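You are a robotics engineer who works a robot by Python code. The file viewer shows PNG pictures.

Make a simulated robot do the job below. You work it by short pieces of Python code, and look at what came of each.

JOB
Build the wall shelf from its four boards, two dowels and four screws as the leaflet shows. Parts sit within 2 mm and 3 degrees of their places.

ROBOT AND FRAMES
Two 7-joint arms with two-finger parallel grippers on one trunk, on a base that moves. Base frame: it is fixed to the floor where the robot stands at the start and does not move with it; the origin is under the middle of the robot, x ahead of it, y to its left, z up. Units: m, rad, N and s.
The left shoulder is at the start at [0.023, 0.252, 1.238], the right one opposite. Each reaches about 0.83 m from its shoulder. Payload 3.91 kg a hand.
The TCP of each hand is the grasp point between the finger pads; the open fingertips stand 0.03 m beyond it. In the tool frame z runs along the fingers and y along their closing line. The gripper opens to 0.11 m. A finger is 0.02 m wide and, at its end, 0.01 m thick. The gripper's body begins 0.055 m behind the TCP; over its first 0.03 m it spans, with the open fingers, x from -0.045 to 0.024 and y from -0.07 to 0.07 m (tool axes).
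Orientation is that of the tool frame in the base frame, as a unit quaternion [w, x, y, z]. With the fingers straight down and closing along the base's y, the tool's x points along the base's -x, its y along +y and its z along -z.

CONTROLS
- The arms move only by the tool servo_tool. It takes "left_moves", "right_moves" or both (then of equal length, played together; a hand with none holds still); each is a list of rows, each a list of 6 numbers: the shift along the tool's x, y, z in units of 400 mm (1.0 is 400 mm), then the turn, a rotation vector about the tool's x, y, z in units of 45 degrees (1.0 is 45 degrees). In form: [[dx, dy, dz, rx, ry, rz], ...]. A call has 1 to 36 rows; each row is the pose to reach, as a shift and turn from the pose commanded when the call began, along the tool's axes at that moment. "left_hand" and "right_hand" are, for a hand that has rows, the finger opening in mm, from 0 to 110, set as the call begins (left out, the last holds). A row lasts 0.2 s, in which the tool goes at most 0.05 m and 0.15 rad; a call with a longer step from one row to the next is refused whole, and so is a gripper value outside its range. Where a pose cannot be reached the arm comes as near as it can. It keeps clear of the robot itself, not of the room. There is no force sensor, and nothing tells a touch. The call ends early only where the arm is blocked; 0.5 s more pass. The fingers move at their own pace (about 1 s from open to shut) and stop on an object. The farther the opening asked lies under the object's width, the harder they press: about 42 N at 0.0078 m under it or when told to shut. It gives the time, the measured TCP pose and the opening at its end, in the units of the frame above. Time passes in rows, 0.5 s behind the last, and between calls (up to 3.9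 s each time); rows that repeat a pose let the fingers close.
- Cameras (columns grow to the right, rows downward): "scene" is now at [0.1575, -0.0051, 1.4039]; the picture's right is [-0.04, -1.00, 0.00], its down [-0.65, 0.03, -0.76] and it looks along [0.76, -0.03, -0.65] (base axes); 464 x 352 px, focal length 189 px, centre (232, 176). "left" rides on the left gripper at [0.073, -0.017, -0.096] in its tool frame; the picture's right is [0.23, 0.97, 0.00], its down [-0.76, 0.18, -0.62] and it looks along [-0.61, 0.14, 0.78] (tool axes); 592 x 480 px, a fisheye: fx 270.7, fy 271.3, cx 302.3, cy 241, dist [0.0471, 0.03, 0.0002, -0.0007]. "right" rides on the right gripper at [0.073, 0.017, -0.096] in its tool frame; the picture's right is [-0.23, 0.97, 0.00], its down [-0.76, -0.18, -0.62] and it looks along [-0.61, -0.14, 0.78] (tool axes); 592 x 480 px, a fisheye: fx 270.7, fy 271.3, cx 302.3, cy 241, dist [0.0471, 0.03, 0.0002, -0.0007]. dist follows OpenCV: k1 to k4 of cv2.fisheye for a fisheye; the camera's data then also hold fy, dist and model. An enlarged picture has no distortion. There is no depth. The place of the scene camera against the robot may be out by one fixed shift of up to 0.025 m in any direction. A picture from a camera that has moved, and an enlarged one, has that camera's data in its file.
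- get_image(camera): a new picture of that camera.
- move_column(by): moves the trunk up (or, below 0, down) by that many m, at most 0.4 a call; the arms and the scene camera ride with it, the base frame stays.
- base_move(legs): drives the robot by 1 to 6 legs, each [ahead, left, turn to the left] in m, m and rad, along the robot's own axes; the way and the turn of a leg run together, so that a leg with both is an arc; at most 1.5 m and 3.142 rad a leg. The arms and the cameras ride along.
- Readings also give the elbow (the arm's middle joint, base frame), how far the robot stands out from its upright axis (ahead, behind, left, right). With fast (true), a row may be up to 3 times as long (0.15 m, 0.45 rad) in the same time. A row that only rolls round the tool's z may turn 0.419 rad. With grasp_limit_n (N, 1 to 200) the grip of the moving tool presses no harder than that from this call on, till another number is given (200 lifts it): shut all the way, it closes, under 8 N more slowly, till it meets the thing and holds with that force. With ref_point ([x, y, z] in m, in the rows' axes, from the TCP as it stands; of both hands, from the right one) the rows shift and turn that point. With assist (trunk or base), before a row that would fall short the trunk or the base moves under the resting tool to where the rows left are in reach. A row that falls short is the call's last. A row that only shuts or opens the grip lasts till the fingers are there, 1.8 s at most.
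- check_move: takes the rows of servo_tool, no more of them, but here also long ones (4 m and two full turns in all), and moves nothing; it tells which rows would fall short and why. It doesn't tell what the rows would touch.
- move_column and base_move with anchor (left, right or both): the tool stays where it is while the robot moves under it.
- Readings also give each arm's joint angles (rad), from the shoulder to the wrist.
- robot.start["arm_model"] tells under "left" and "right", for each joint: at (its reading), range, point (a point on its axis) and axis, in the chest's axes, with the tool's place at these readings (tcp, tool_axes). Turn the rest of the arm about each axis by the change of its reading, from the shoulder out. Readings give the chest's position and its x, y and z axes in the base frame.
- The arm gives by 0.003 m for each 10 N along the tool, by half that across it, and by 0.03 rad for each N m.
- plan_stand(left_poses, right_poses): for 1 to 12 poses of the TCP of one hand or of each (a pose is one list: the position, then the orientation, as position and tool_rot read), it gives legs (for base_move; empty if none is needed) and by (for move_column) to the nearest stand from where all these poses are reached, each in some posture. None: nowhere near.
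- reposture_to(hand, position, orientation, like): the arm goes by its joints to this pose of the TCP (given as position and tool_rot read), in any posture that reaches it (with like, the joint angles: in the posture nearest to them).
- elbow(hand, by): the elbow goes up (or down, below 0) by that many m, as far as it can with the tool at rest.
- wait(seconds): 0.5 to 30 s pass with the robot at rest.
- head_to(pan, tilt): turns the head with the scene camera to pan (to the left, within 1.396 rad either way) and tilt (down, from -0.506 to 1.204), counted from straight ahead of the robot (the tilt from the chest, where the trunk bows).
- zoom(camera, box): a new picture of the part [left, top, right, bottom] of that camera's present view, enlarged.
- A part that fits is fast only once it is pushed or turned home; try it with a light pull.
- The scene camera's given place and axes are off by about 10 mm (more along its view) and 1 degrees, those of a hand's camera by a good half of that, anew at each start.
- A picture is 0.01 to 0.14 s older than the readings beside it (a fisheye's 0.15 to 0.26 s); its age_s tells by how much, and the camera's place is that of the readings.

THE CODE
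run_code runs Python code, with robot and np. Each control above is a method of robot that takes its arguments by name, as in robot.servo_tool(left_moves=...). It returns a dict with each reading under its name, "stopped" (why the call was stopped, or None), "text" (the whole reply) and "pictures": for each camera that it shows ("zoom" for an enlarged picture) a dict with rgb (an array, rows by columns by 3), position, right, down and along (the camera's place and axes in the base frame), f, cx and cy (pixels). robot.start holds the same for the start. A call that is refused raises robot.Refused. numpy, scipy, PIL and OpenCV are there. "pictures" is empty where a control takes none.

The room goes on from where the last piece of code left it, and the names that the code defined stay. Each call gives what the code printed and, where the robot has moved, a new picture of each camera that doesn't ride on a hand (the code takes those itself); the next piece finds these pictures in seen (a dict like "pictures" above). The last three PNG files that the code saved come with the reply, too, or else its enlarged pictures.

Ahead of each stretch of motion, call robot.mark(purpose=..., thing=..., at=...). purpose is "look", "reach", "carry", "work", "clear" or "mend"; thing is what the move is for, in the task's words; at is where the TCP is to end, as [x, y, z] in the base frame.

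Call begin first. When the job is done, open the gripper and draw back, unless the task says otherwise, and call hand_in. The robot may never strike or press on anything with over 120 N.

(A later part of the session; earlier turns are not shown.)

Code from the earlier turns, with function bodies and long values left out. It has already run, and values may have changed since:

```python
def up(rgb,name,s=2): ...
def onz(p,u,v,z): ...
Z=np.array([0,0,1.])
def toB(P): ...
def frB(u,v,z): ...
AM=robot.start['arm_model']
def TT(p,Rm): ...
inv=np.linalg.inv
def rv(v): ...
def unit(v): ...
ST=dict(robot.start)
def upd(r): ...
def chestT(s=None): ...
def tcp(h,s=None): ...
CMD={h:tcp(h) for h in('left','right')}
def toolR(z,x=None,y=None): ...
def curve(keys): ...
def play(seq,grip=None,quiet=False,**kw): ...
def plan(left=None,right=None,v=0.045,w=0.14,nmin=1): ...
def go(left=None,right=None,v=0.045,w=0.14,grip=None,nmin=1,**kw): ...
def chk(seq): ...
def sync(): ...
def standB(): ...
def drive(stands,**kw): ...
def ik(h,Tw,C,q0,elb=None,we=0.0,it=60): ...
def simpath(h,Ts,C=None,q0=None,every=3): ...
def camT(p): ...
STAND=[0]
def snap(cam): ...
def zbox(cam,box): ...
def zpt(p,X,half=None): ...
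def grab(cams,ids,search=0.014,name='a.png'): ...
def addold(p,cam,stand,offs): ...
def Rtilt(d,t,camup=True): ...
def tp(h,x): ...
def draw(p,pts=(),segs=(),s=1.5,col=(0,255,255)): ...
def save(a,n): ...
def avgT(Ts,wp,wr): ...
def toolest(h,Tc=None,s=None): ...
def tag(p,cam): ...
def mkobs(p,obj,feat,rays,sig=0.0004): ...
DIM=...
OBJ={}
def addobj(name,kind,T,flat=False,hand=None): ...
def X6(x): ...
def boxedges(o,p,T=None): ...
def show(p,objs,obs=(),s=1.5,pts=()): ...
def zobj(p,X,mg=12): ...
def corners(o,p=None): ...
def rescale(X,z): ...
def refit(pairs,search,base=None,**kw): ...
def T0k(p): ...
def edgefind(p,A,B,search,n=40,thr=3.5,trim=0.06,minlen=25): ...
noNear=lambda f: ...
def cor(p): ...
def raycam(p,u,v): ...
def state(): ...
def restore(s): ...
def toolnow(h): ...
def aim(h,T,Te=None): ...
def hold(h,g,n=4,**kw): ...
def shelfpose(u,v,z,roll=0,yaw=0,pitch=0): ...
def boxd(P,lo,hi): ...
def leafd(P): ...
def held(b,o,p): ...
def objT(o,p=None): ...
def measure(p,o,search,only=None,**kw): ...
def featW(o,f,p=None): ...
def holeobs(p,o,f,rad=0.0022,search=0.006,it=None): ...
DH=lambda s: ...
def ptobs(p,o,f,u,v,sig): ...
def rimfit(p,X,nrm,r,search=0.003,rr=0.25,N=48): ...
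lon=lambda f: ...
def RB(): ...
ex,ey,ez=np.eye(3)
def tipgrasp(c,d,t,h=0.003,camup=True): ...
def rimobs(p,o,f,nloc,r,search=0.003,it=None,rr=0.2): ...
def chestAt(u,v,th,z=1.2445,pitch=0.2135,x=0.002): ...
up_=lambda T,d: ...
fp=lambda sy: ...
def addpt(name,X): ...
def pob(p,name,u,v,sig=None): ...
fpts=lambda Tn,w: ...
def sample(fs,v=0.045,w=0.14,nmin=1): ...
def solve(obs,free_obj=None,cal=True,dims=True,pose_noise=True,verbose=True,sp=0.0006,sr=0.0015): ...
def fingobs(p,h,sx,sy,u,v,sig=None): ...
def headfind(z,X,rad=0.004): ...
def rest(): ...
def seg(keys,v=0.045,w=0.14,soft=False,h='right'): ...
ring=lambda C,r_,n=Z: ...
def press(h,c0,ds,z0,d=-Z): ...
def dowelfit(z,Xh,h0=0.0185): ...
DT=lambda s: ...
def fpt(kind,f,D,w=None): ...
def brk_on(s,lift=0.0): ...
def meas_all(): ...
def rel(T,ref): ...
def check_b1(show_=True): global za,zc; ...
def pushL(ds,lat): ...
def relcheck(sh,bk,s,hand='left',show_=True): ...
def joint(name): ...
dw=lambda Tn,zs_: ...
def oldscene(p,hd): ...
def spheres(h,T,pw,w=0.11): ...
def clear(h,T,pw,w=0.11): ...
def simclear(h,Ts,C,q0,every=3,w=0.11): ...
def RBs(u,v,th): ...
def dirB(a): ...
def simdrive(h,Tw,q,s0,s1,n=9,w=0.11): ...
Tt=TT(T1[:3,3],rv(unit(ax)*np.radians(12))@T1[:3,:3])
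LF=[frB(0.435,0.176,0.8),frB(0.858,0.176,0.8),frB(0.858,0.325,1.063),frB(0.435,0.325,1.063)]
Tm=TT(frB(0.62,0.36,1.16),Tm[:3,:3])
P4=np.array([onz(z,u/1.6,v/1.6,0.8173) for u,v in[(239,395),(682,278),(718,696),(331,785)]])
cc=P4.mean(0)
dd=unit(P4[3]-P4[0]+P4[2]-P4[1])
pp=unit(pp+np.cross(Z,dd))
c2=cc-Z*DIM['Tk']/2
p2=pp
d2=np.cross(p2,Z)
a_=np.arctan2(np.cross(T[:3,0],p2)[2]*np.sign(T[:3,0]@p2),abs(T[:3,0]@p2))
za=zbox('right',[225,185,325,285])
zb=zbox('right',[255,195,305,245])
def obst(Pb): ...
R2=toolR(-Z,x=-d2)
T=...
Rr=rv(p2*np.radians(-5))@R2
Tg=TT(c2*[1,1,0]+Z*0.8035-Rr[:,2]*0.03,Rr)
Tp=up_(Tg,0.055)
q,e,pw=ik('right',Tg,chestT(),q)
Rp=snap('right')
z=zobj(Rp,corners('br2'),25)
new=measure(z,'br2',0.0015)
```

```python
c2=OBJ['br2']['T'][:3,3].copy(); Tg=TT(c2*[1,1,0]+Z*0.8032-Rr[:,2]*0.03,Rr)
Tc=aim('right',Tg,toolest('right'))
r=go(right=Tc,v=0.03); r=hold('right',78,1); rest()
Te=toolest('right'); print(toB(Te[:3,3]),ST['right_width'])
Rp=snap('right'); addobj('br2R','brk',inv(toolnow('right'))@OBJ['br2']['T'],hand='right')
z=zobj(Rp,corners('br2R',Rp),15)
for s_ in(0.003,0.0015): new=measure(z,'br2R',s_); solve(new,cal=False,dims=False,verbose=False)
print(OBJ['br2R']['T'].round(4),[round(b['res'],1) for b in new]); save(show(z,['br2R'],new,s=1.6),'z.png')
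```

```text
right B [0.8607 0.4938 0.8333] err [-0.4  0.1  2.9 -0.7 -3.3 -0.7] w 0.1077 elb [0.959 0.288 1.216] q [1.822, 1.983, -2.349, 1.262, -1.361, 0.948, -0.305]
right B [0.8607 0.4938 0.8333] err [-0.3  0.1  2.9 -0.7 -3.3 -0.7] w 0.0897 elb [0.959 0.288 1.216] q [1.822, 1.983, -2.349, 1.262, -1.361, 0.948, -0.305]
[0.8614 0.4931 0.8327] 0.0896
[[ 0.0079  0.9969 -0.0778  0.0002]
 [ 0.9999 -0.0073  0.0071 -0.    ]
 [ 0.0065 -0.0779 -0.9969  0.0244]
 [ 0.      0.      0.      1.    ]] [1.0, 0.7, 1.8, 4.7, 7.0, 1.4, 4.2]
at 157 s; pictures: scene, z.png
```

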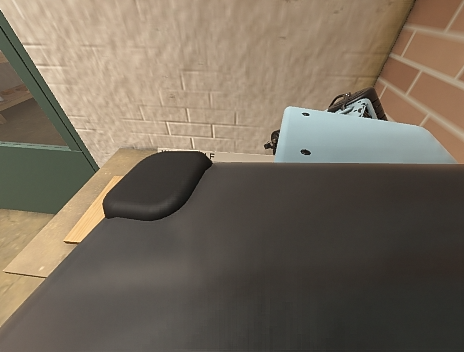

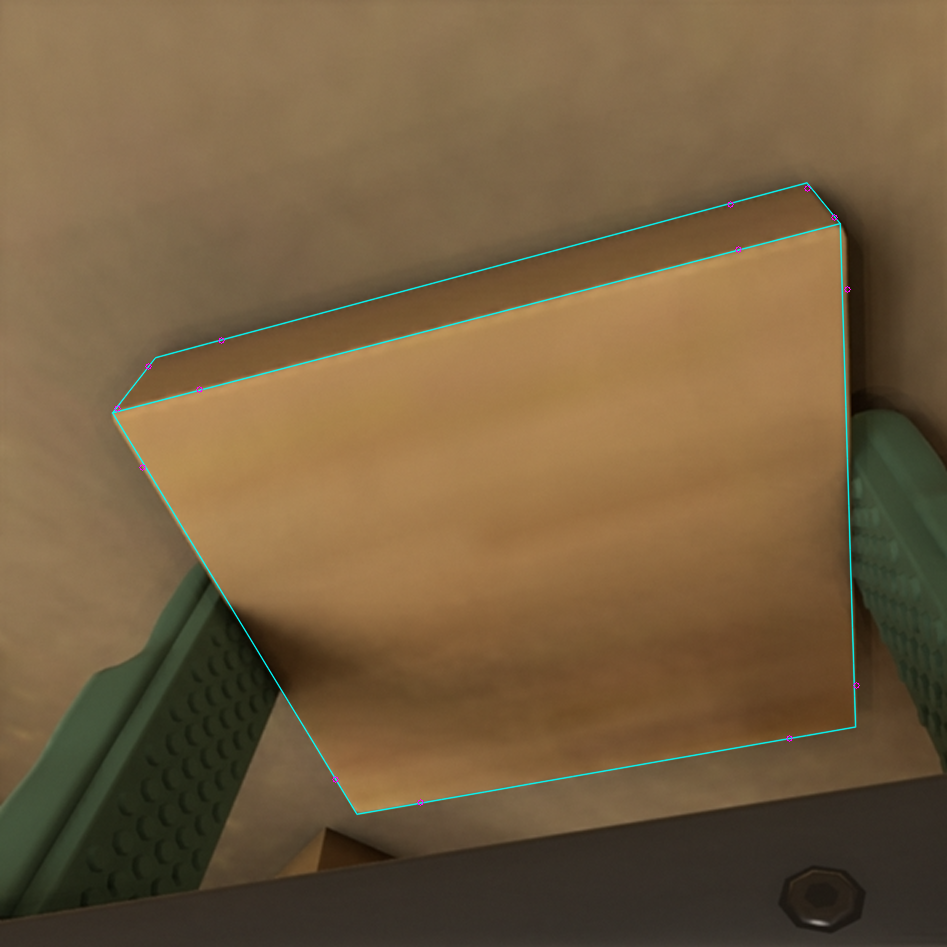

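```python
print(np.array(AM['left']['range']).round(2)); print(np.array(AM['right']['range']).round(2))
ST1=(0.49,-0.29,90); C1=chestAt(*ST1)
Gr=OBJ['br2R']['T']           # bracket in right tool
def GL(sg,dep=0.030):         # left tool in bracket frame: z=-y_b, x=sg*x_b
    return TT([0.0,DIM['Hk']/2-dep+0.03,0],toolR(-ey,x=sg*ex))
Tseat=OBJ['shelf5']['T']@brk_on(1)
def marg(h,q): rg=np.array(AM[h]['range']); return np.minimum(q-rg[:,0],rg[:,1]-q).min()
def follow(h,Ts,C,q):
    mn=9;em=0;L=0
    for T in Ts:
        q2,e,pw=ik(h,T,C,q,it=25); L+=np.abs(q2-q).max(); q=q2; mn=min(mn,marg(h,q)); em=max(em,e)
    return q,mn,em,L,pw
def lin(A,B,n=8): f=curve([A,B]); return [f(s) for s in np.linspace(0,1,n+1)[1:]]
TL0=RBs(*ST1)@inv(RB())@CMD['left']; qL0=np.array(ST['left_joint angles'])
TR0=Tt.copy(); qR0=np.array([1.534,1.056,-0.976,2.094,-1.669,1.845,-0.897])
out=[]
for ph in(110,135,160,180):
  for tl in(0,25,45):
    for pos in((0.55,0.08,1.02),(0.50,0.10,1.05),(0.60,0.10,1.0)):
      Rr_=Rtilt(dirB(ph),90-tl); Tr=TT(frB(*pos)-Rr_@Gr[:3,3],Rr_); Tb=Tr@Gr
      qr,mr,er,Lr,pwr=follow('right',lin(TR0,Tr),C1,qR0)
      for sg in(1,-1):
        Tl=Tb@GL(sg); ql,ml,el,Ll,pwl=follow('left',lin(TL0,Tl),C1,qL0)
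        ql2,ml2,el2,Ll2,_=follow('left',lin(Tl,up_(Tseat@GL(sg),0.05)),C1,ql)
        if max(er,el,el2)<0.003: print(ph,tl,pos,sg,'R %.2f %.1f'%(mr,Lr),qr.round(1),toB(pwr[3]).round(2),'L %.2f %.1f %.2f %.1f'%(ml,Ll,ml2,Ll2),ql.round(1),ql2.round(1))
```

```text
[[-1.15  2.97]
 [-0.4   2.57]
 [-2.57  2.57]
 [ 0.03  2.51]
 [-2.86  2.86]
 [-2.01  2.01]
 [-3.    3.  ]]
[[-1.15  2.97]
 [-0.4   2.57]
 [-2.57  2.57]
 [ 0.03  2.51]
 [-2.86  2.86]
 [-2.01  2.01]
 [-3.    3.  ]]
110 45 (0.5, 0.1, 1.05) 1 R 0.10 2.1 [ 1.2  0.4 -1.2  2.4 -2.7  1.8  1.2] [0.83 0.01 1.08] L 0.00 2.3 0.00 1.7 [ 1.4  0.1 -1.   1.3 -1.4  2.   0. ] [ 1.4 -0.3 -1.5  1.2 -1.9  1.6 -1.7]
110 45 (0.6, 0.1, 1.0) 1 R 0.01 2.0 [ 1.   0.7 -1.1  2.5 -2.8  1.6  1.1] [ 0.94 -0.08  1.06] L 0.05 2.4 0.04 1.6 [ 1.4 -0.2 -1.   0.9 -1.6  2.  -0.1] [ 1.4 -0.3 -1.4  1.2 -2.   1.7 -1.7]
135 0 (0.55, 0.08, 1.02) 1 R 0.00 2.3 [ 0.1  0.6 -0.6  2.4 -2.9  0.3  0.1] [ 0.92 -0.28  0.96] L 0.00 1.6 0.08 2.4 [ 1.5 -0.  -1.2  1.7 -1.9  2.   0.8] [ 1.5 -0.3 -1.6  1.2 -1.9  1.5 -1.6]
135 0 (0.5, 0.1, 1.05) 1 R 0.00 2.2 [ 0.2  0.4 -0.6  2.4 -2.9  0.5  0.1] [ 0.85 -0.25  0.92] L 0.00 1.6 0.06 2.4 [ 1.5  0.1 -1.2  1.8 -1.8  2.   0.8] [ 1.5 -0.3 -1.6  1.2 -1.8  1.5 -1.6]
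135 0 (0.6, 0.1, 1.0) 1 R 0.00 2.3 [ 0.1  0.8 -0.5  2.3 -2.9  0.1  0.3] [ 0.97 -0.27  0.99] L 0.06 1.7 0.14 2.4 [ 1.5 -0.1 -1.3  1.5 -2.   1.9  0.7] [ 1.5 -0.3 -1.6  1.2 -1.8  1.5 -1.6]
135 25 (0.5, 0.1, 1.05) 1 R 0.01 1.8 [ 0.8  0.6 -1.   2.5 -2.8  1.1  0.7] [ 0.91 -0.09  1.02] L 0.05 1.8 0.06 2.3 [ 1.3  0.2 -0.9  1.7 -1.7  2.   0.6] [ 1.4 -0.3 -1.5  1.2 -2.   1.6 -1.7]
135 25 (0.6, 0.1, 1.0) 1 R 0.06 1.7 [ 0.6  1.  -0.9  2.4 -2.8  0.7  0.6] [ 1.01 -0.18  1.06] L 0.20 1.8 0.14 2.2 [ 1.3 -0.  -1.1  1.4 -1.8  1.8  0.6] [ 1.4 -0.3 -1.5  1.2 -1.9  1.6 -1.6]
135 45 (0.55, 0.08, 1.02) 1 R 0.03 1.6 [ 1.   0.7 -1.1  2.5 -2.5  1.3  0.7] [ 0.95 -0.07  1.07] L 0.19 1.9 0.10 2.2 [ 1.2  0.1 -0.8  1.6 -1.6  1.8  0.5] [ 1.4 -0.3 -1.5  1.2 -2.   1.7 -1.7]
135 45 (0.5, 0.1, 1.05) 1 R 0.14 1.7 [ 1.2  0.5 -1.1  2.4 -2.4  1.5  0.8] [ 0.89 -0.02  1.08] L 0.10 1.9 0.03 2.2 [ 1.2  0.2 -0.7  1.6 -1.5  1.9  0.5] [ 1.4 -0.3 -1.4  1.2 -2.   1.7 -1.7]
135 45 (0.6, 0.1, 1.0) 1 R 0.08 1.5 [ 0.9  0.9 -1.   2.4 -2.4  1.1  0.6] [ 0.99 -0.11  1.09] L 0.26 2.0 0.13 2.1 [ 1.2 -0.  -0.9  1.3 -1.7  1.7  0.4] [ 1.4 -0.3 -1.5  1.2 -2.   1.6 -1.7]
160 0 (0.55, 0.08, 1.02) 1 R 0.26 1.8 [ 0.4  0.9 -0.7  2.2 -1.1  0.3 -1.3] [ 0.98 -0.2   1.02] L 0.00 1.3 0.07 2.9 [ 1.5 -0.  -1.2  1.7 -1.9  2.   1.2] [ 1.5 -0.3 -1.6  1.2 -1.8  1.5 -1.6]
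160 0 (0.5, 0.1, 1.05) 1 R 0.27 1.6 [ 0.7  0.8 -0.9  2.2 -1.5  0.2 -0.8] [ 0.96 -0.14  1.02] L 0.00 1.3 0.06 2.8 [ 1.6  0.1 -1.2  1.7 -1.8  2.   1.2] [ 1.5 -0.3 -1.6  1.2 -1.8  1.5 -1.6]
160 0 (0.6, 0.1, 1.0) 1 R 0.34 1.8 [ 0.4  0.9 -0.6  2.  -0.7  0.5 -1.6] [ 0.99 -0.21  1.03] L 0.05 1.4 0.13 2.8 [ 1.5 -0.2 -1.3  1.4 -2.   1.9  1.1] [ 1.5 -0.3 -1.6  1.2 -1.8  1.5 -1.6]
160 25 (0.55, 0.08, 1.02) 1 R 0.19 1.2 [ 0.8  1.  -0.9  2.3 -2.   0.6 -0.1] [ 1.   -0.14  1.07] L 0.20 1.2 0.14 2.7 [ 1.3  0.1 -1.   1.8 -1.9  1.8  1.1] [ 1.5 -0.3 -1.5  1.2 -1.9  1.6 -1.6]
160 25 (0.5, 0.1, 1.05) 1 R 0.23 1.1 [ 0.9  0.7 -0.9  2.3 -2.1  0.8  0. ] [ 0.95 -0.09  1.05] L 0.13 1.3 0.14 2.7 [ 1.3  0.2 -0.9  1.8 -1.8  1.9  1. ] [ 1.4 -0.3 -1.5  1.2 -1.9  1.6 -1.7]
160 25 (0.6, 0.1, 1.0) 1 R 0.28 1.3 [ 0.8  1.1 -0.9  2.2 -1.6  0.5 -0.5] [ 1.02 -0.16  1.1 ] L 0.26 1.3 0.14 2.7 [ 1.3  0.  -1.1  1.6 -1.9  1.7  1. ] [ 1.5 -0.3 -1.5  1.2 -1.9  1.6 -1.6]
160 45 (0.55, 0.08, 1.02) 1 R 0.18 1.0 [ 1.   0.8 -1.   2.3 -2.   1.1  0.1] [ 0.97 -0.08  1.09] L 0.35 1.4 0.13 2.6 [ 1.1  0.2 -0.8  1.8 -1.8  1.6  0.9] [ 1.4 -0.3 -1.5  1.2 -2.   1.6 -1.7]
160 45 (0.5, 0.1, 1.05) 1 R 0.22 1.1 [ 1.2  0.6 -1.   2.2 -2.   1.2  0.2] [ 0.92 -0.03  1.09] L 0.31 1.5 0.13 2.6 [ 1.1  0.3 -0.7  1.8 -1.6  1.7  0.9] [ 1.4 -0.3 -1.5  1.2 -2.   1.6 -1.7]
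160 45 (0.6, 0.1, 1.0) 1 R 0.24 0.9 [ 1.   1.  -1.   2.3 -1.9  1.  -0.1] [ 1.   -0.11  1.1 ] L 0.36 1.5 0.14 2.5 [ 1.1  0.1 -0.9  1.7 -1.8  1.5  0.9] [ 1.4 -0.3 -1.5  1.2 -2.   1.6 -1.7]
at 157 s; pictures: none, as the robot has not moved
```

```python
Tcar=RB()@inv(RBs(*ST1))@Tt; Tcar[:3,:3]=rv(Z*np.radians(-10))@Tcar[:3,:3]
c0=CMD['right']
keys=[up_(c0,0.10),TT(frB(0.845,0.485,1.09),c0[:3,:3]),TT(frB(0.76,0.45,1.165),R2),TT(frB(0.62,0.35,1.17),Tm[:3,:3]),Tcar]
sq=plan(right=keys); q1=simclear('right',sq['right'],chestT(),ST['right_joint angles'],every=3); chk(sq)
cb=np.array([Gr[:3,:3]@(np.array([.045*a,.04*b,.009*c]))+Gr[:3,3] for a in(-1,0,1) for b in(-1,0,1) for c in(-1,1)])
print(np.min([obst(toB(cb@T[:3,:3].T+T[:3,3])).min(0) for T in sq['right']],0))
simdrive('right',Tcar,q1,tuple(standB()),ST1,n=6)
```

```text
0 e0.0000 [ 1.78  2.01 -2.27  1.29 -1.38  0.99 -0.3 ] elb [0.97 0.29 1.22] [0.038 0.058 0.043 0.147 0.077]
3 e0.0000 [ 1.58  2.17 -1.79  1.48 -1.43  1.28 -0.26] elb [1.   0.26 1.27] [0.097 0.094 0.073 0.109 0.078]
6 e0.0000 [ 1.45  2.25 -1.39  1.57 -1.39  1.57 -0.2 ] elb [1.01 0.24 1.31] [0.09  0.135 0.191 0.1   0.089]
9 e0.0000 [ 1.4   2.18 -1.08  1.72 -1.33  1.7   0.01] elb [0.99 0.26 1.32] [0.094 0.231 0.284 0.122 0.138]
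12 e0.0000 [ 1.39  2.08 -0.97  1.84 -1.35  1.73 -0.18] elb [0.97 0.28 1.31] [0.086 0.241 0.327 0.145 0.177]
15 e0.0000 [ 1.41  2.01 -0.96  1.98 -1.39  1.68 -0.39] elb [0.95 0.29 1.3 ] [0.068 0.23  0.326 0.164 0.217]
18 e0.0000 [ 1.4   1.83 -0.88  2.1  -1.44  1.7  -0.52] elb [0.9  0.31 1.28] [0.08  0.216 0.322 0.214 0.278]
21 e0.0000 [ 1.4   1.45 -0.81  2.18 -1.55  1.83 -0.54] elb [0.78 0.33 1.24] [0.099 0.203 0.295 0.309 0.26 ]
24 e0.0000 [ 1.46  1.06 -0.87  2.12 -1.69  1.93 -0.66] elb [0.66 0.3  1.2 ] [0.068 0.242 0.309 0.309 0.29 ]
27 e0.0000 [ 1.48  1.   -0.9   2.1  -1.72  1.93 -0.71] elb [0.64 0.29 1.2 ] [0.067 0.251 0.313 0.309 0.3  ]
min [0.038 0.058 0.043 0.099 0.077]
every row is in reach
[0.0601 0.0729 0.0231 0.2571 0.107 ]
0.00 [ 0.774 -0.256] tcp [0.41 0.11 1.14] elb [0.64 0.29 1.2 ] [0.067 0.251 0.313 0.309 0.3  ]
0.20 [ 0.726 -0.295] tcp [0.48 0.15 1.14] elb [0.75 0.27 1.2 ] [0.075 0.185 0.267 0.287 0.324]
0.40 [ 0.669 -0.319] tcp [0.56 0.18 1.14] elb [0.85 0.21 1.2 ] [0.103 0.148 0.246 0.26  0.378]
0.60 [ 0.607 -0.327] tcp [0.64 0.19 1.14] elb [0.93 0.13 1.2 ] [0.097 0.172 0.257 0.181 0.409]
0.80 [ 0.546 -0.317] tcp [0.72 0.17 1.14] elb [0.99 0.04 1.2 ] [0.105 0.236 0.27  0.127 0.418]
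1.00 [ 0.49 -0.29] tcp [0.79 0.13 1.14] elb [ 1.01 -0.07  1.2 ] [0.135 0.188 0.256 0.102 0.454]
at 157 s; pictures: scene
```

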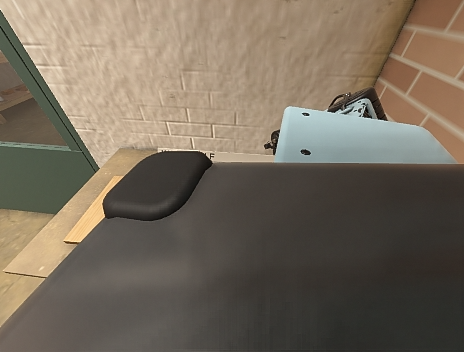

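```python
robot.mark(purpose='carry',thing='second bracket',at=[float(x) for x in Tcar[:3,3]])
r=play(sq); rest()
simdrive('right',tcp('right'),ST['right_joint angles'],tuple(standB()),ST1,n=6)
Rp=snap('right'); save(show(Rp,['br2R'],s=1.6),'r.png')
def leafP(a,b): return LF[0]+(LF[1]-LF[0])*a+(LF[3]-LF[0])*b
z=zobj(Rp,[leafP(0.25,0.3),leafP(0.5,0.3),leafP(0.25,0.58),leafP(0.5,0.58)],2); up(z['rgb'][::-1,::-1],'a.png',1.8)
```

```text
right B [0.4098 0.1084 1.147 ] err [-1.   1.6  2.  -5.2 -0.3 -4.1] w 0.0896 elb [0.649 0.296 1.221] q [1.597, 1.035, -1.051, 2.084, -1.672, 1.854, -0.698]
0.00 [ 0.774 -0.256] tcp [0.41 0.11 1.15] elb [0.65 0.3  1.22] [0.089 0.258 0.324 0.309 0.294]
0.20 [ 0.726 -0.295] tcp [0.48 0.16 1.15] elb [0.76 0.27 1.22] [0.095 0.2   0.286 0.288 0.321]
0.40 [ 0.669 -0.319] tcp [0.56 0.18 1.15] elb [0.86 0.22 1.22] [0.111 0.167 0.269 0.251 0.377]
0.60 [ 0.607 -0.327] tcp [0.64 0.19 1.15] elb [0.94 0.13 1.22] [0.097 0.193 0.28  0.172 0.407]
0.80 [ 0.546 -0.317] tcp [0.72 0.17 1.15] elb [0.99 0.03 1.22] [0.105 0.236 0.271 0.118 0.417]
1.00 [ 0.49 -0.29] tcp [0.79 0.13 1.15] elb [ 1.02 -0.08  1.22] [0.134 0.188 0.257 0.095 0.453]
at 163 s; pictures: scene, r.png, a.png
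```

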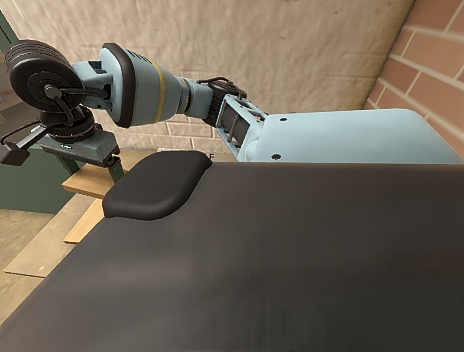

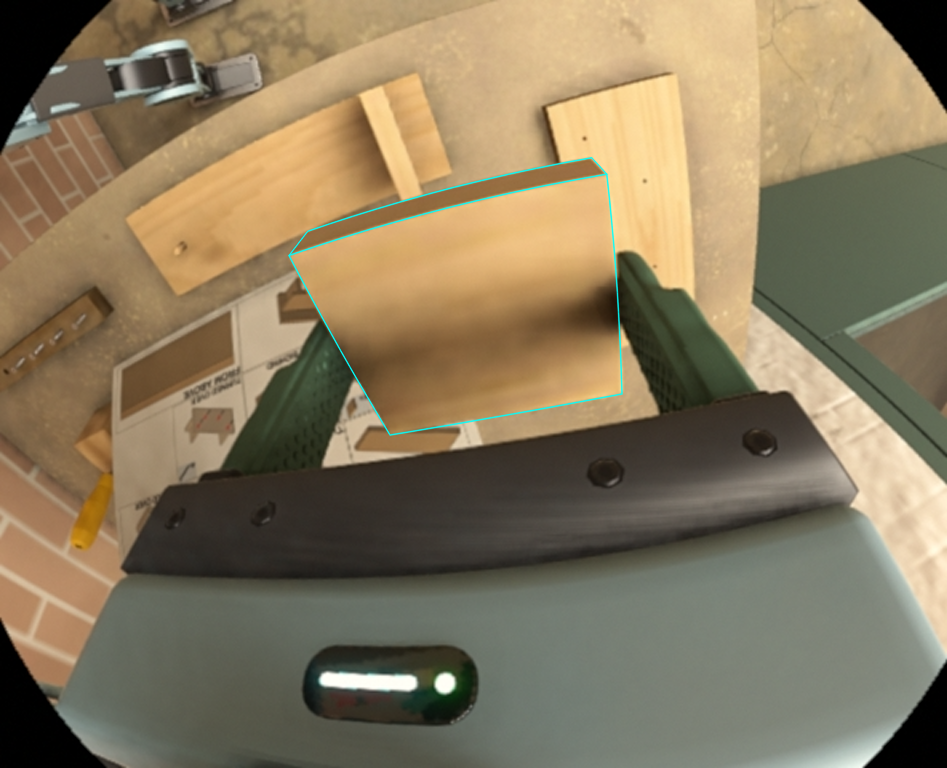

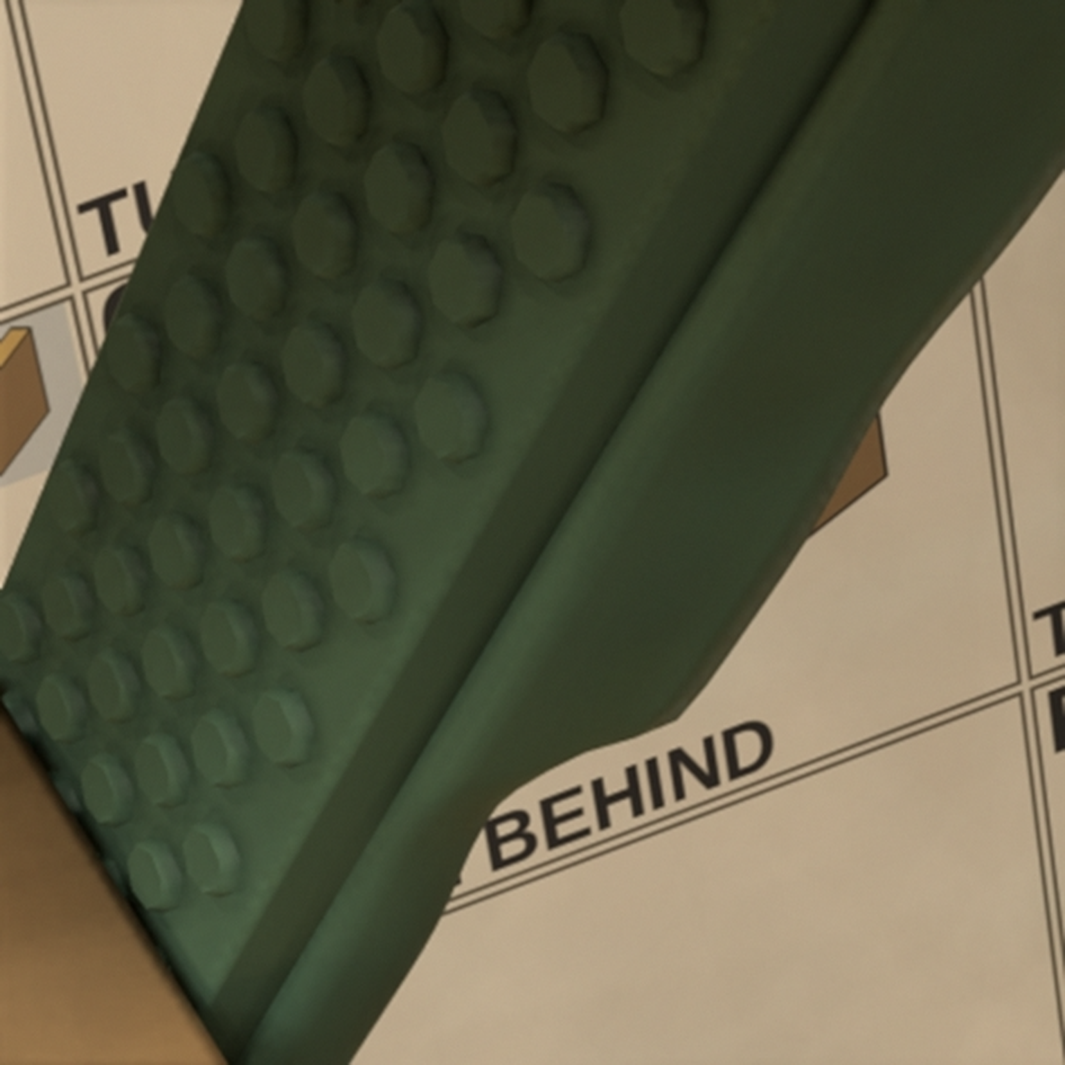

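```python
Tr=inv(RB())@CMD['right']; robot.mark(purpose='carry',thing='second bracket',at=[float(x) for x in (RBs(*ST1)@Tr)[:3,3]])
r=drive([ST1]); STAND[0]+=1
upd(robot.head_to(pan=-0.1,tilt=0.85)); rest(); sync()
S=snap('scene'); save(show(S,['shelf5','brA','back0','br2R'],s=2.2),'s.png')
z=zobj(S,corners('br2R',S),6); up(z['rgb'],'a.png',2)
z=zobj(S,[leafP(0.25,0.3),leafP(0.5,0.3),leafP(0.25,0.58),leafP(0.5,0.58)],0); up(z['rgb'],'b.png',2.4)
```

```text
stopped None stand [ 0.4933 -0.2938 90.8901] chest [0.5808, -0.6391, 1.2465] [0.3992, 0.8932, -0.2071]
at 169 s; pictures: scene, s.png, a.png, b.png
```

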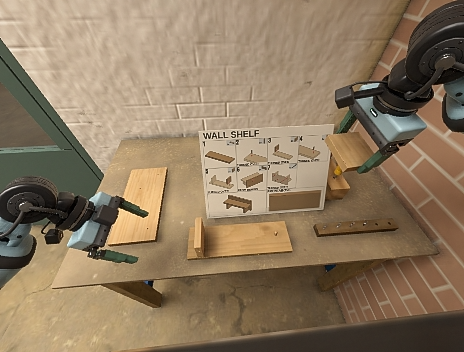

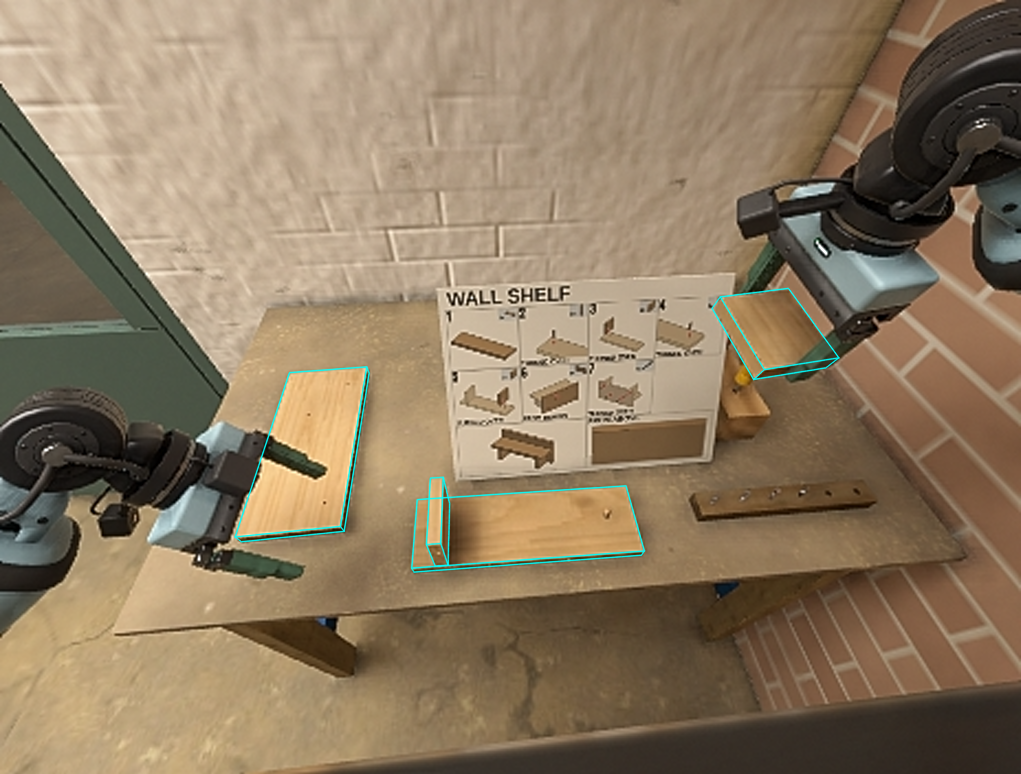

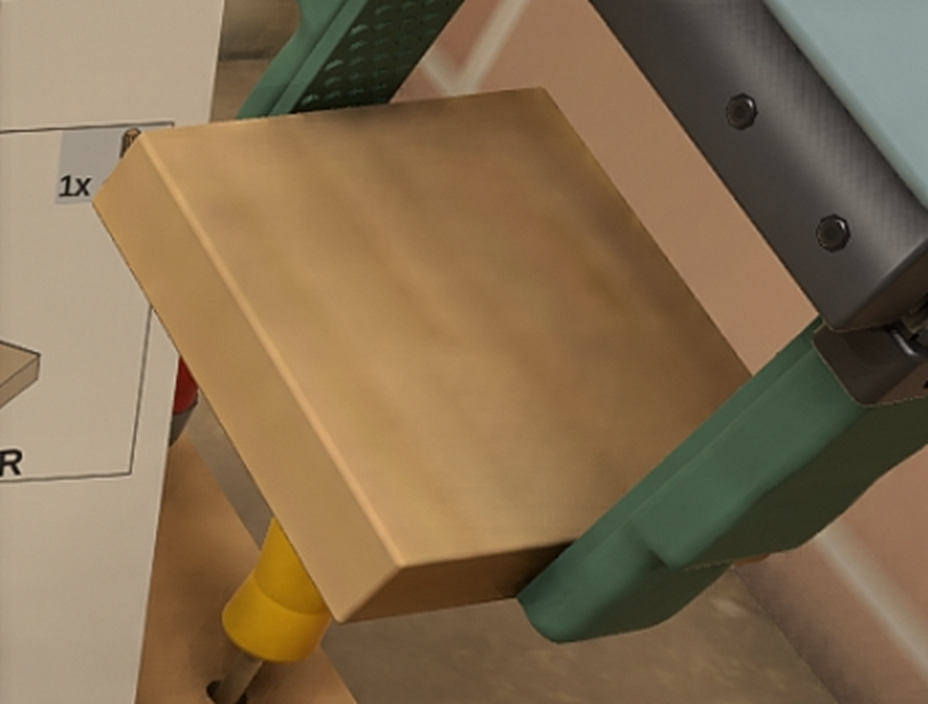

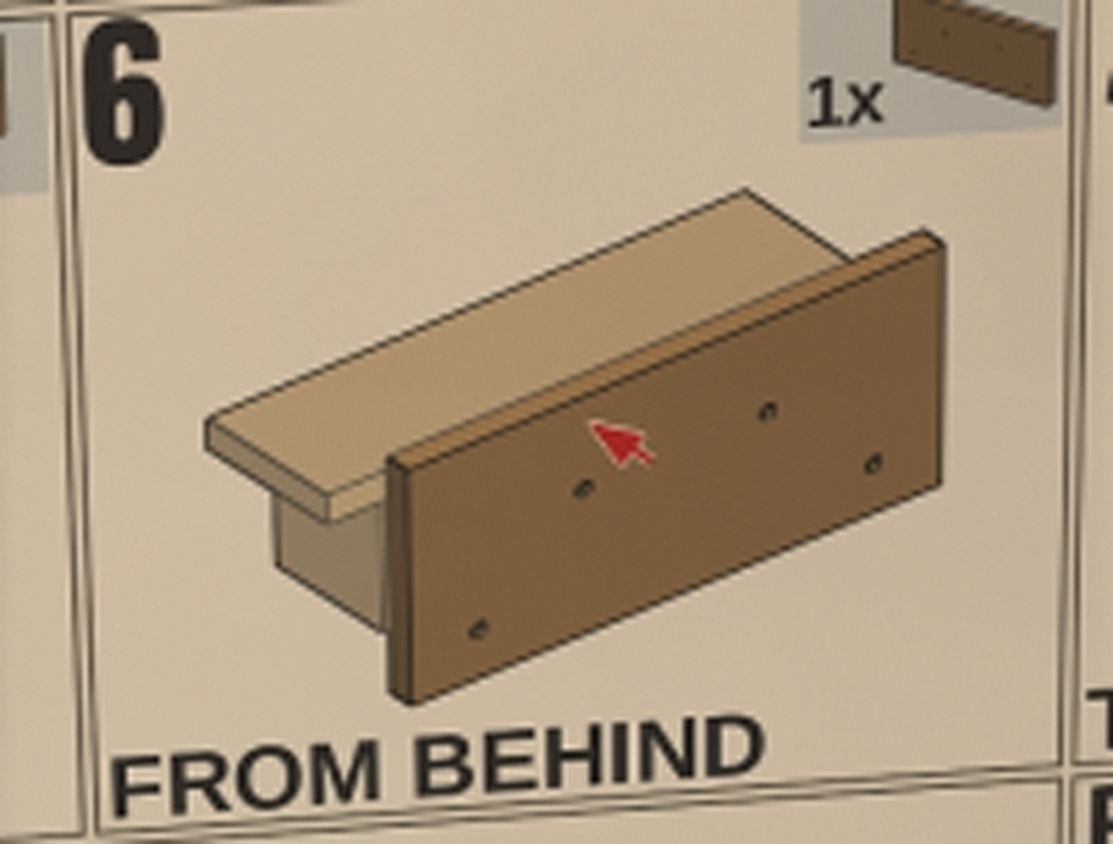

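```python
Rr_=Rtilt(dirB(155),45); Thr=TT(frB(0.57,0.08,1.02)-Rr_@Gr[:3,3],Rr_); Tb=Thr@Gr
Thl=Tb@GL(1); Tpl=Thl@TT([0,0,-0.06],np.eye(3))
sq=plan(left=[Tpl],right=[Thr]); 
simpath('left',sq['left'],every=4); simclear('right',sq['right'],chestT(),ST['right_joint angles'],every=4)
chk(sq); chk({'left':sq['left']+[Thl],'right':sq['right']+[Thr]})
def gap(Tl,Tr,ql,qr,wl=0.05,wr=0.09):
    ql,e,pl=ik('left',Tl,chestT(),ql); qr,e,pr=ik('right',Tr,chestT(),qr)
    A,ra=spheres('left',Tl,pl,wl); B_,rb=spheres('right',Tr,pr,wr); d=np.linalg.norm(A[:,None]-B_[None],axis=2)-ra[:,None]-rb[None]
    return ql,qr,d.min().round(3),np.unravel_index(d.argmin(),d.shape),clear('left',Tl,pl,wl).min().round(3)
ql,qr=ST['left_joint angles'],ST['right_joint angles']
for a,b in list(zip(sq['left'],sq['right']))[::2]+[(Thl,Thr)]:
    ql,qr,d,ij,c=gap(a,b,ql,qr); print(d,ij,c)
```

```text
0 e0.0000 [ 0.51  0.82 -0.35  2.16 -1.72  1.55  2.32] elb [ 0.   -0.18  1.03] wr [0.17 0.05 1.13]
4 e0.0000 [ 0.7   0.67 -0.48  2.12 -1.7   1.6   1.96] elb [ 0.04 -0.13  1.02] wr [0.22 0.08 1.15]
8 e0.0000 [ 0.89  0.49 -0.61  2.01 -1.67  1.65  1.55] elb [ 0.09 -0.07  1.02] wr [0.28 0.11 1.18]
12 e0.0000 [ 1.07  0.3  -0.71  1.84 -1.65  1.7   1.11] elb [ 0.15 -0.02  1.05] wr [0.36 0.14 1.22]
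16 e0.0000 [ 1.17  0.19 -0.76  1.72 -1.64  1.72  0.85] elb [0.19 0.01 1.07] wr [0.4  0.16 1.24]
17 e0.0000 [ 1.17  0.19 -0.76  1.72 -1.64  1.72  0.84] elb [0.19 0.01 1.07] wr [0.4  0.16 1.24]
0 e0.0000 [ 1.59  1.04 -1.05  2.1  -1.66  1.83 -0.66] elb [ 1.01 -0.07  1.22] [0.133 0.196 0.26  0.101 0.453]
4 e0.0000 [ 1.47  1.03 -1.02  2.18 -1.63  1.63 -0.43] elb [ 1.01 -0.08  1.2 ] [0.132 0.216 0.257 0.102 0.468]
8 e0.0000 [ 1.34  1.02 -1.01  2.27 -1.7   1.39 -0.19] elb [ 1.01 -0.08  1.17] [0.13  0.248 0.266 0.104 0.484]
12 e0.0000 [ 1.17  0.98 -1.03  2.35 -1.89  1.15  0.05] elb [ 1.   -0.09  1.14] [0.129 0.27  0.287 0.112 0.501]
16 e0.0000 [ 1.07  0.94 -1.04  2.38 -2.05  1.03  0.2 ] elb [ 0.99 -0.09  1.11] [0.128 0.267 0.294 0.121 0.511]
17 e0.0000 [ 1.06  0.94 -1.04  2.38 -2.05  1.03  0.2 ] elb [ 0.99 -0.09  1.11] [0.128 0.267 0.294 0.121 0.511]
min [0.128 0.196 0.257 0.101 0.453]
every row is in reach
every row is in reach
0.354 (np.int64(0), np.int64(0)) 0.196
0.354 (np.int64(0), np.int64(0)) 0.177
0.328 (np.int64(20), np.int64(16)) 0.165
0.258 (np.int64(28), np.int64(24)) 0.164
0.186 (np.int64(28), np.int64(24)) 0.168
0.123 (np.int64(28), np.int64(24)) 0.135
0.077 (np.int64(28), np.int64(24)) 0.117
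0.058 (np.int64(28), np.int64(16)) 0.119
0.045 (np.int64(28), np.int64(16)) 0.122
0.018 (np.int64(20), np.int64(16)) 0.112
at 169 s; pictures: scene
```

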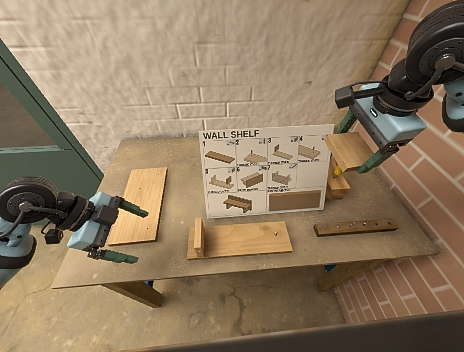

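```python
def GL(sg,dep=0.032,x=-0.008): return TT([x,DIM['Hk']/2-dep+0.03,0],toolR(-ey,x=sg*ex))
Thl=Tb@GL(1); Tpl=Thl@TT([0,0,-0.06],np.eye(3))
robot.mark(purpose='reach',thing='second bracket (hand over to the left hand)',at=[float(x) for x in Thl[:3,3]])
r=go(left=[Tpl],right=[Thr],grip={'left':42}); rest()
Lp=snap('left'); Rp=snap('right'); S=snap('scene')
z=zobj(Lp,corners('br2R',Lp),25); save(show(z,['br2R'],s=1.6),'a.png'); up(z['rgb'],'b.png',1.6); save(show(S,['br2R'],s=2.2),'s.png')
```

```text
left B [0.5087 0.0988 1.093 ] err [-0.  -0.2 -1.5  0.8 -3.4 -1.2] w 0.0416 elb [0.182 0.003 1.071] q [1.161, 0.204, -0.763, 1.751, -1.635, 1.721, 0.857]
right B [0.5866 0.0733 1.0371] err [ 1.   0.2  0.  -1.2  2.4  4.5] w 0.0896 elb [ 0.994 -0.093  1.108] q [1.059, 0.937, -1.033, 2.37, -2.037, 1.028, 0.18]
at 174 s; pictures: scene, a.png, b.png, s.png
```

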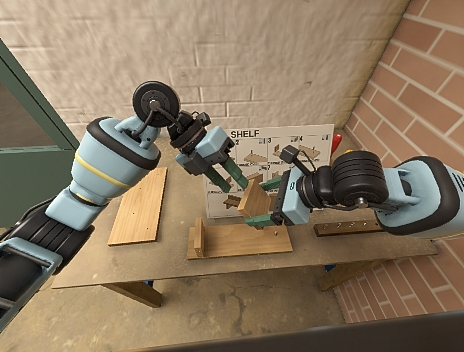

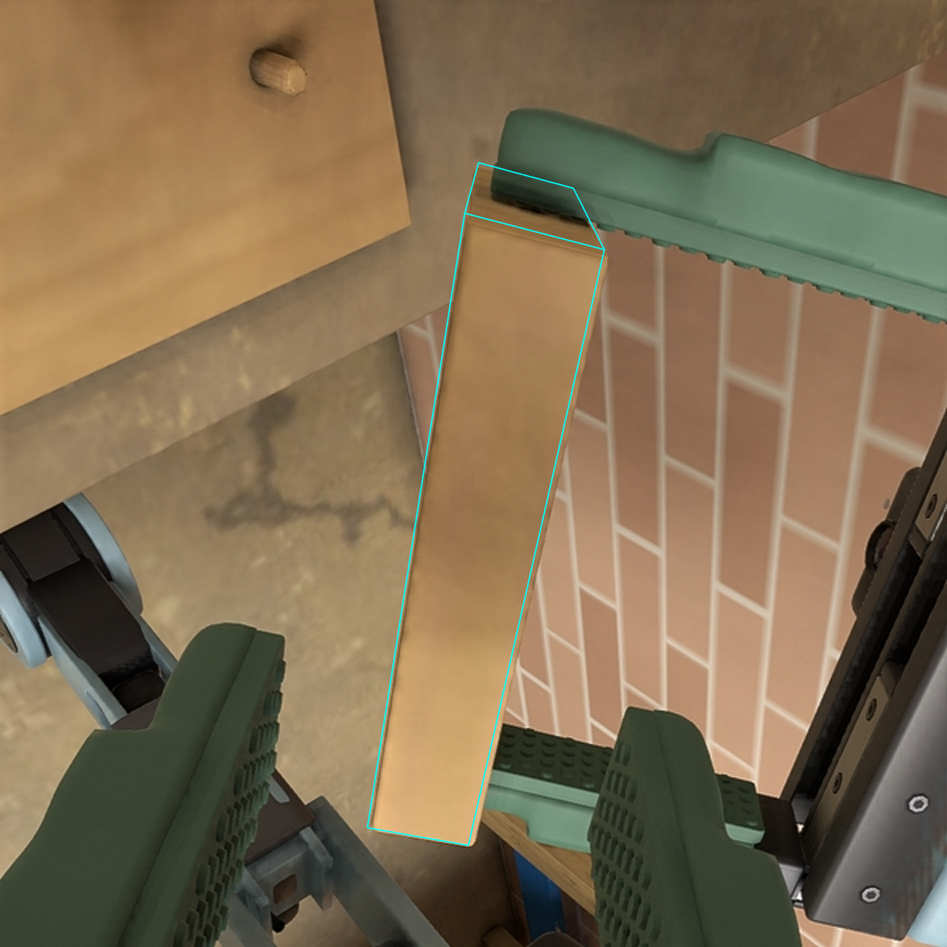

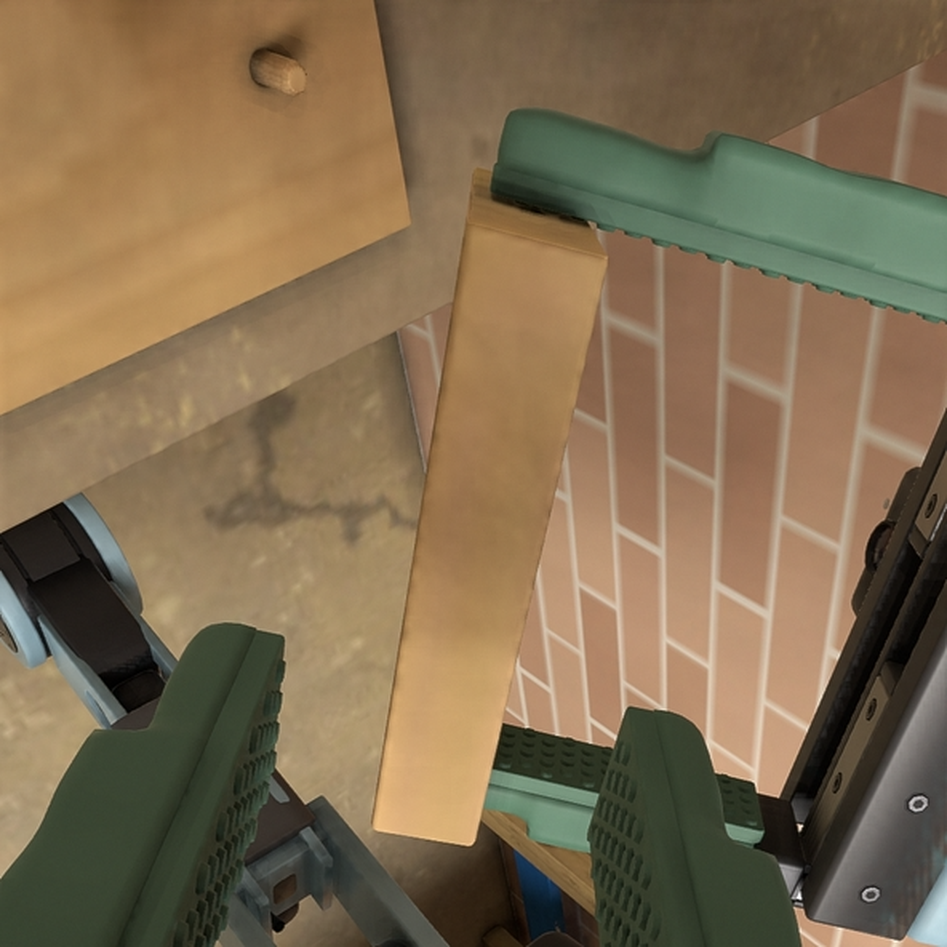

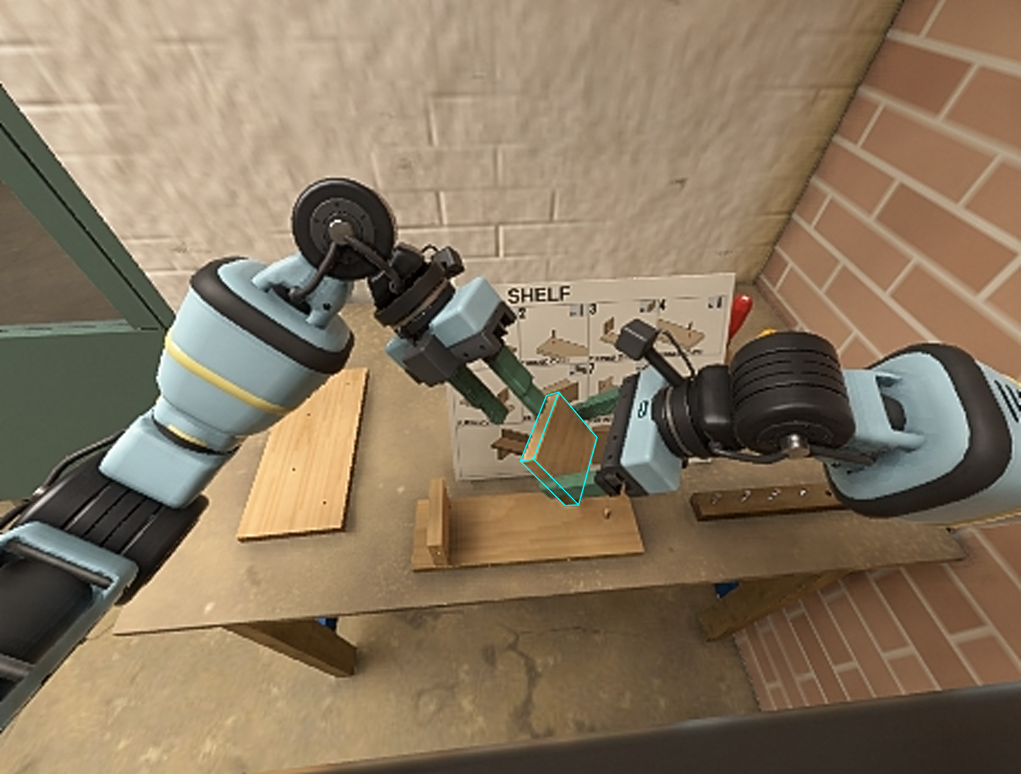

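```python
addobj('br2h','brk',objT('br2R'))
for s_ in(0.002,0.001): new=measure(z,'br2h',s_)+measure(zobj(Rp,corners('br2h'),15),'br2h',s_); solve(new,cal=False,dims=False,verbose=False)
print(rel(OBJ['br2h']['T'],objT('br2R')))
Tl=aim('left',OBJ['br2h']['T']@GL(1)); print(rel(Tl,CMD['left']))
r=go(left=Tl,v=0.03); r=hold('left',0,1)
if abs(ST['left_width']-0.0165)<0.003:
    robot.mark(purpose='clear',thing='second bracket (right hand lets go)',at=[float(x) for x in (CMD['right']@TT([0,0,-0.07],np.eye(3)))[:3,3]])
    r=hold('right',110,1); rest()
    Lp=snap('left'); addobj('br2L','brk',inv(GL(1)),hand='left'); z=zobj(Lp,corners('br2L',Lp),20); save(show(z,['br2L'],s=1.6),'a.png')
    S=snap('scene'); zs=zobj(S,corners('br2L',S),8); up(zs['rgb'],'b.png',2); z2=zpt(Lp,featW('br2L',('x',0.045,0.01,0),Lp),45); up(z2['rgb'],'c.png',1.5)
```

```text
[ 0.03  0.17  0.49  0.66 -0.08 -0.05]
[ 0.61  0.35 61.57  0.68  0.02 -0.37]
left B [0.544 0.084 1.048] err [-1.1  1.6  0.1 -2.7 -5.4  1.8] w 0.0416 elb [ 0.204 -0.009  1.045] q [1.093, 0.159, -0.855, 1.742, -1.742, 1.634, 0.853]
left B [0.5445 0.0836 1.0481] err [-0.8  1.1  0.2 -5.1 -4.3  0.9] w 0.0173 elb [ 0.204 -0.009  1.045] q [1.093, 0.159, -0.855, 1.744, -1.742, 1.634, 0.853]
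right B [0.5869 0.0742 1.0375] err [ 1.7  0.9  0.4 -2.   0.7  4.2] w 0.1101 elb [ 0.99  -0.089  1.113] q [1.061, 0.939, -1.031, 2.374, -2.035, 1.03, 0.182]
at 177 s; pictures: scene, a.png, b.png, c.png
```

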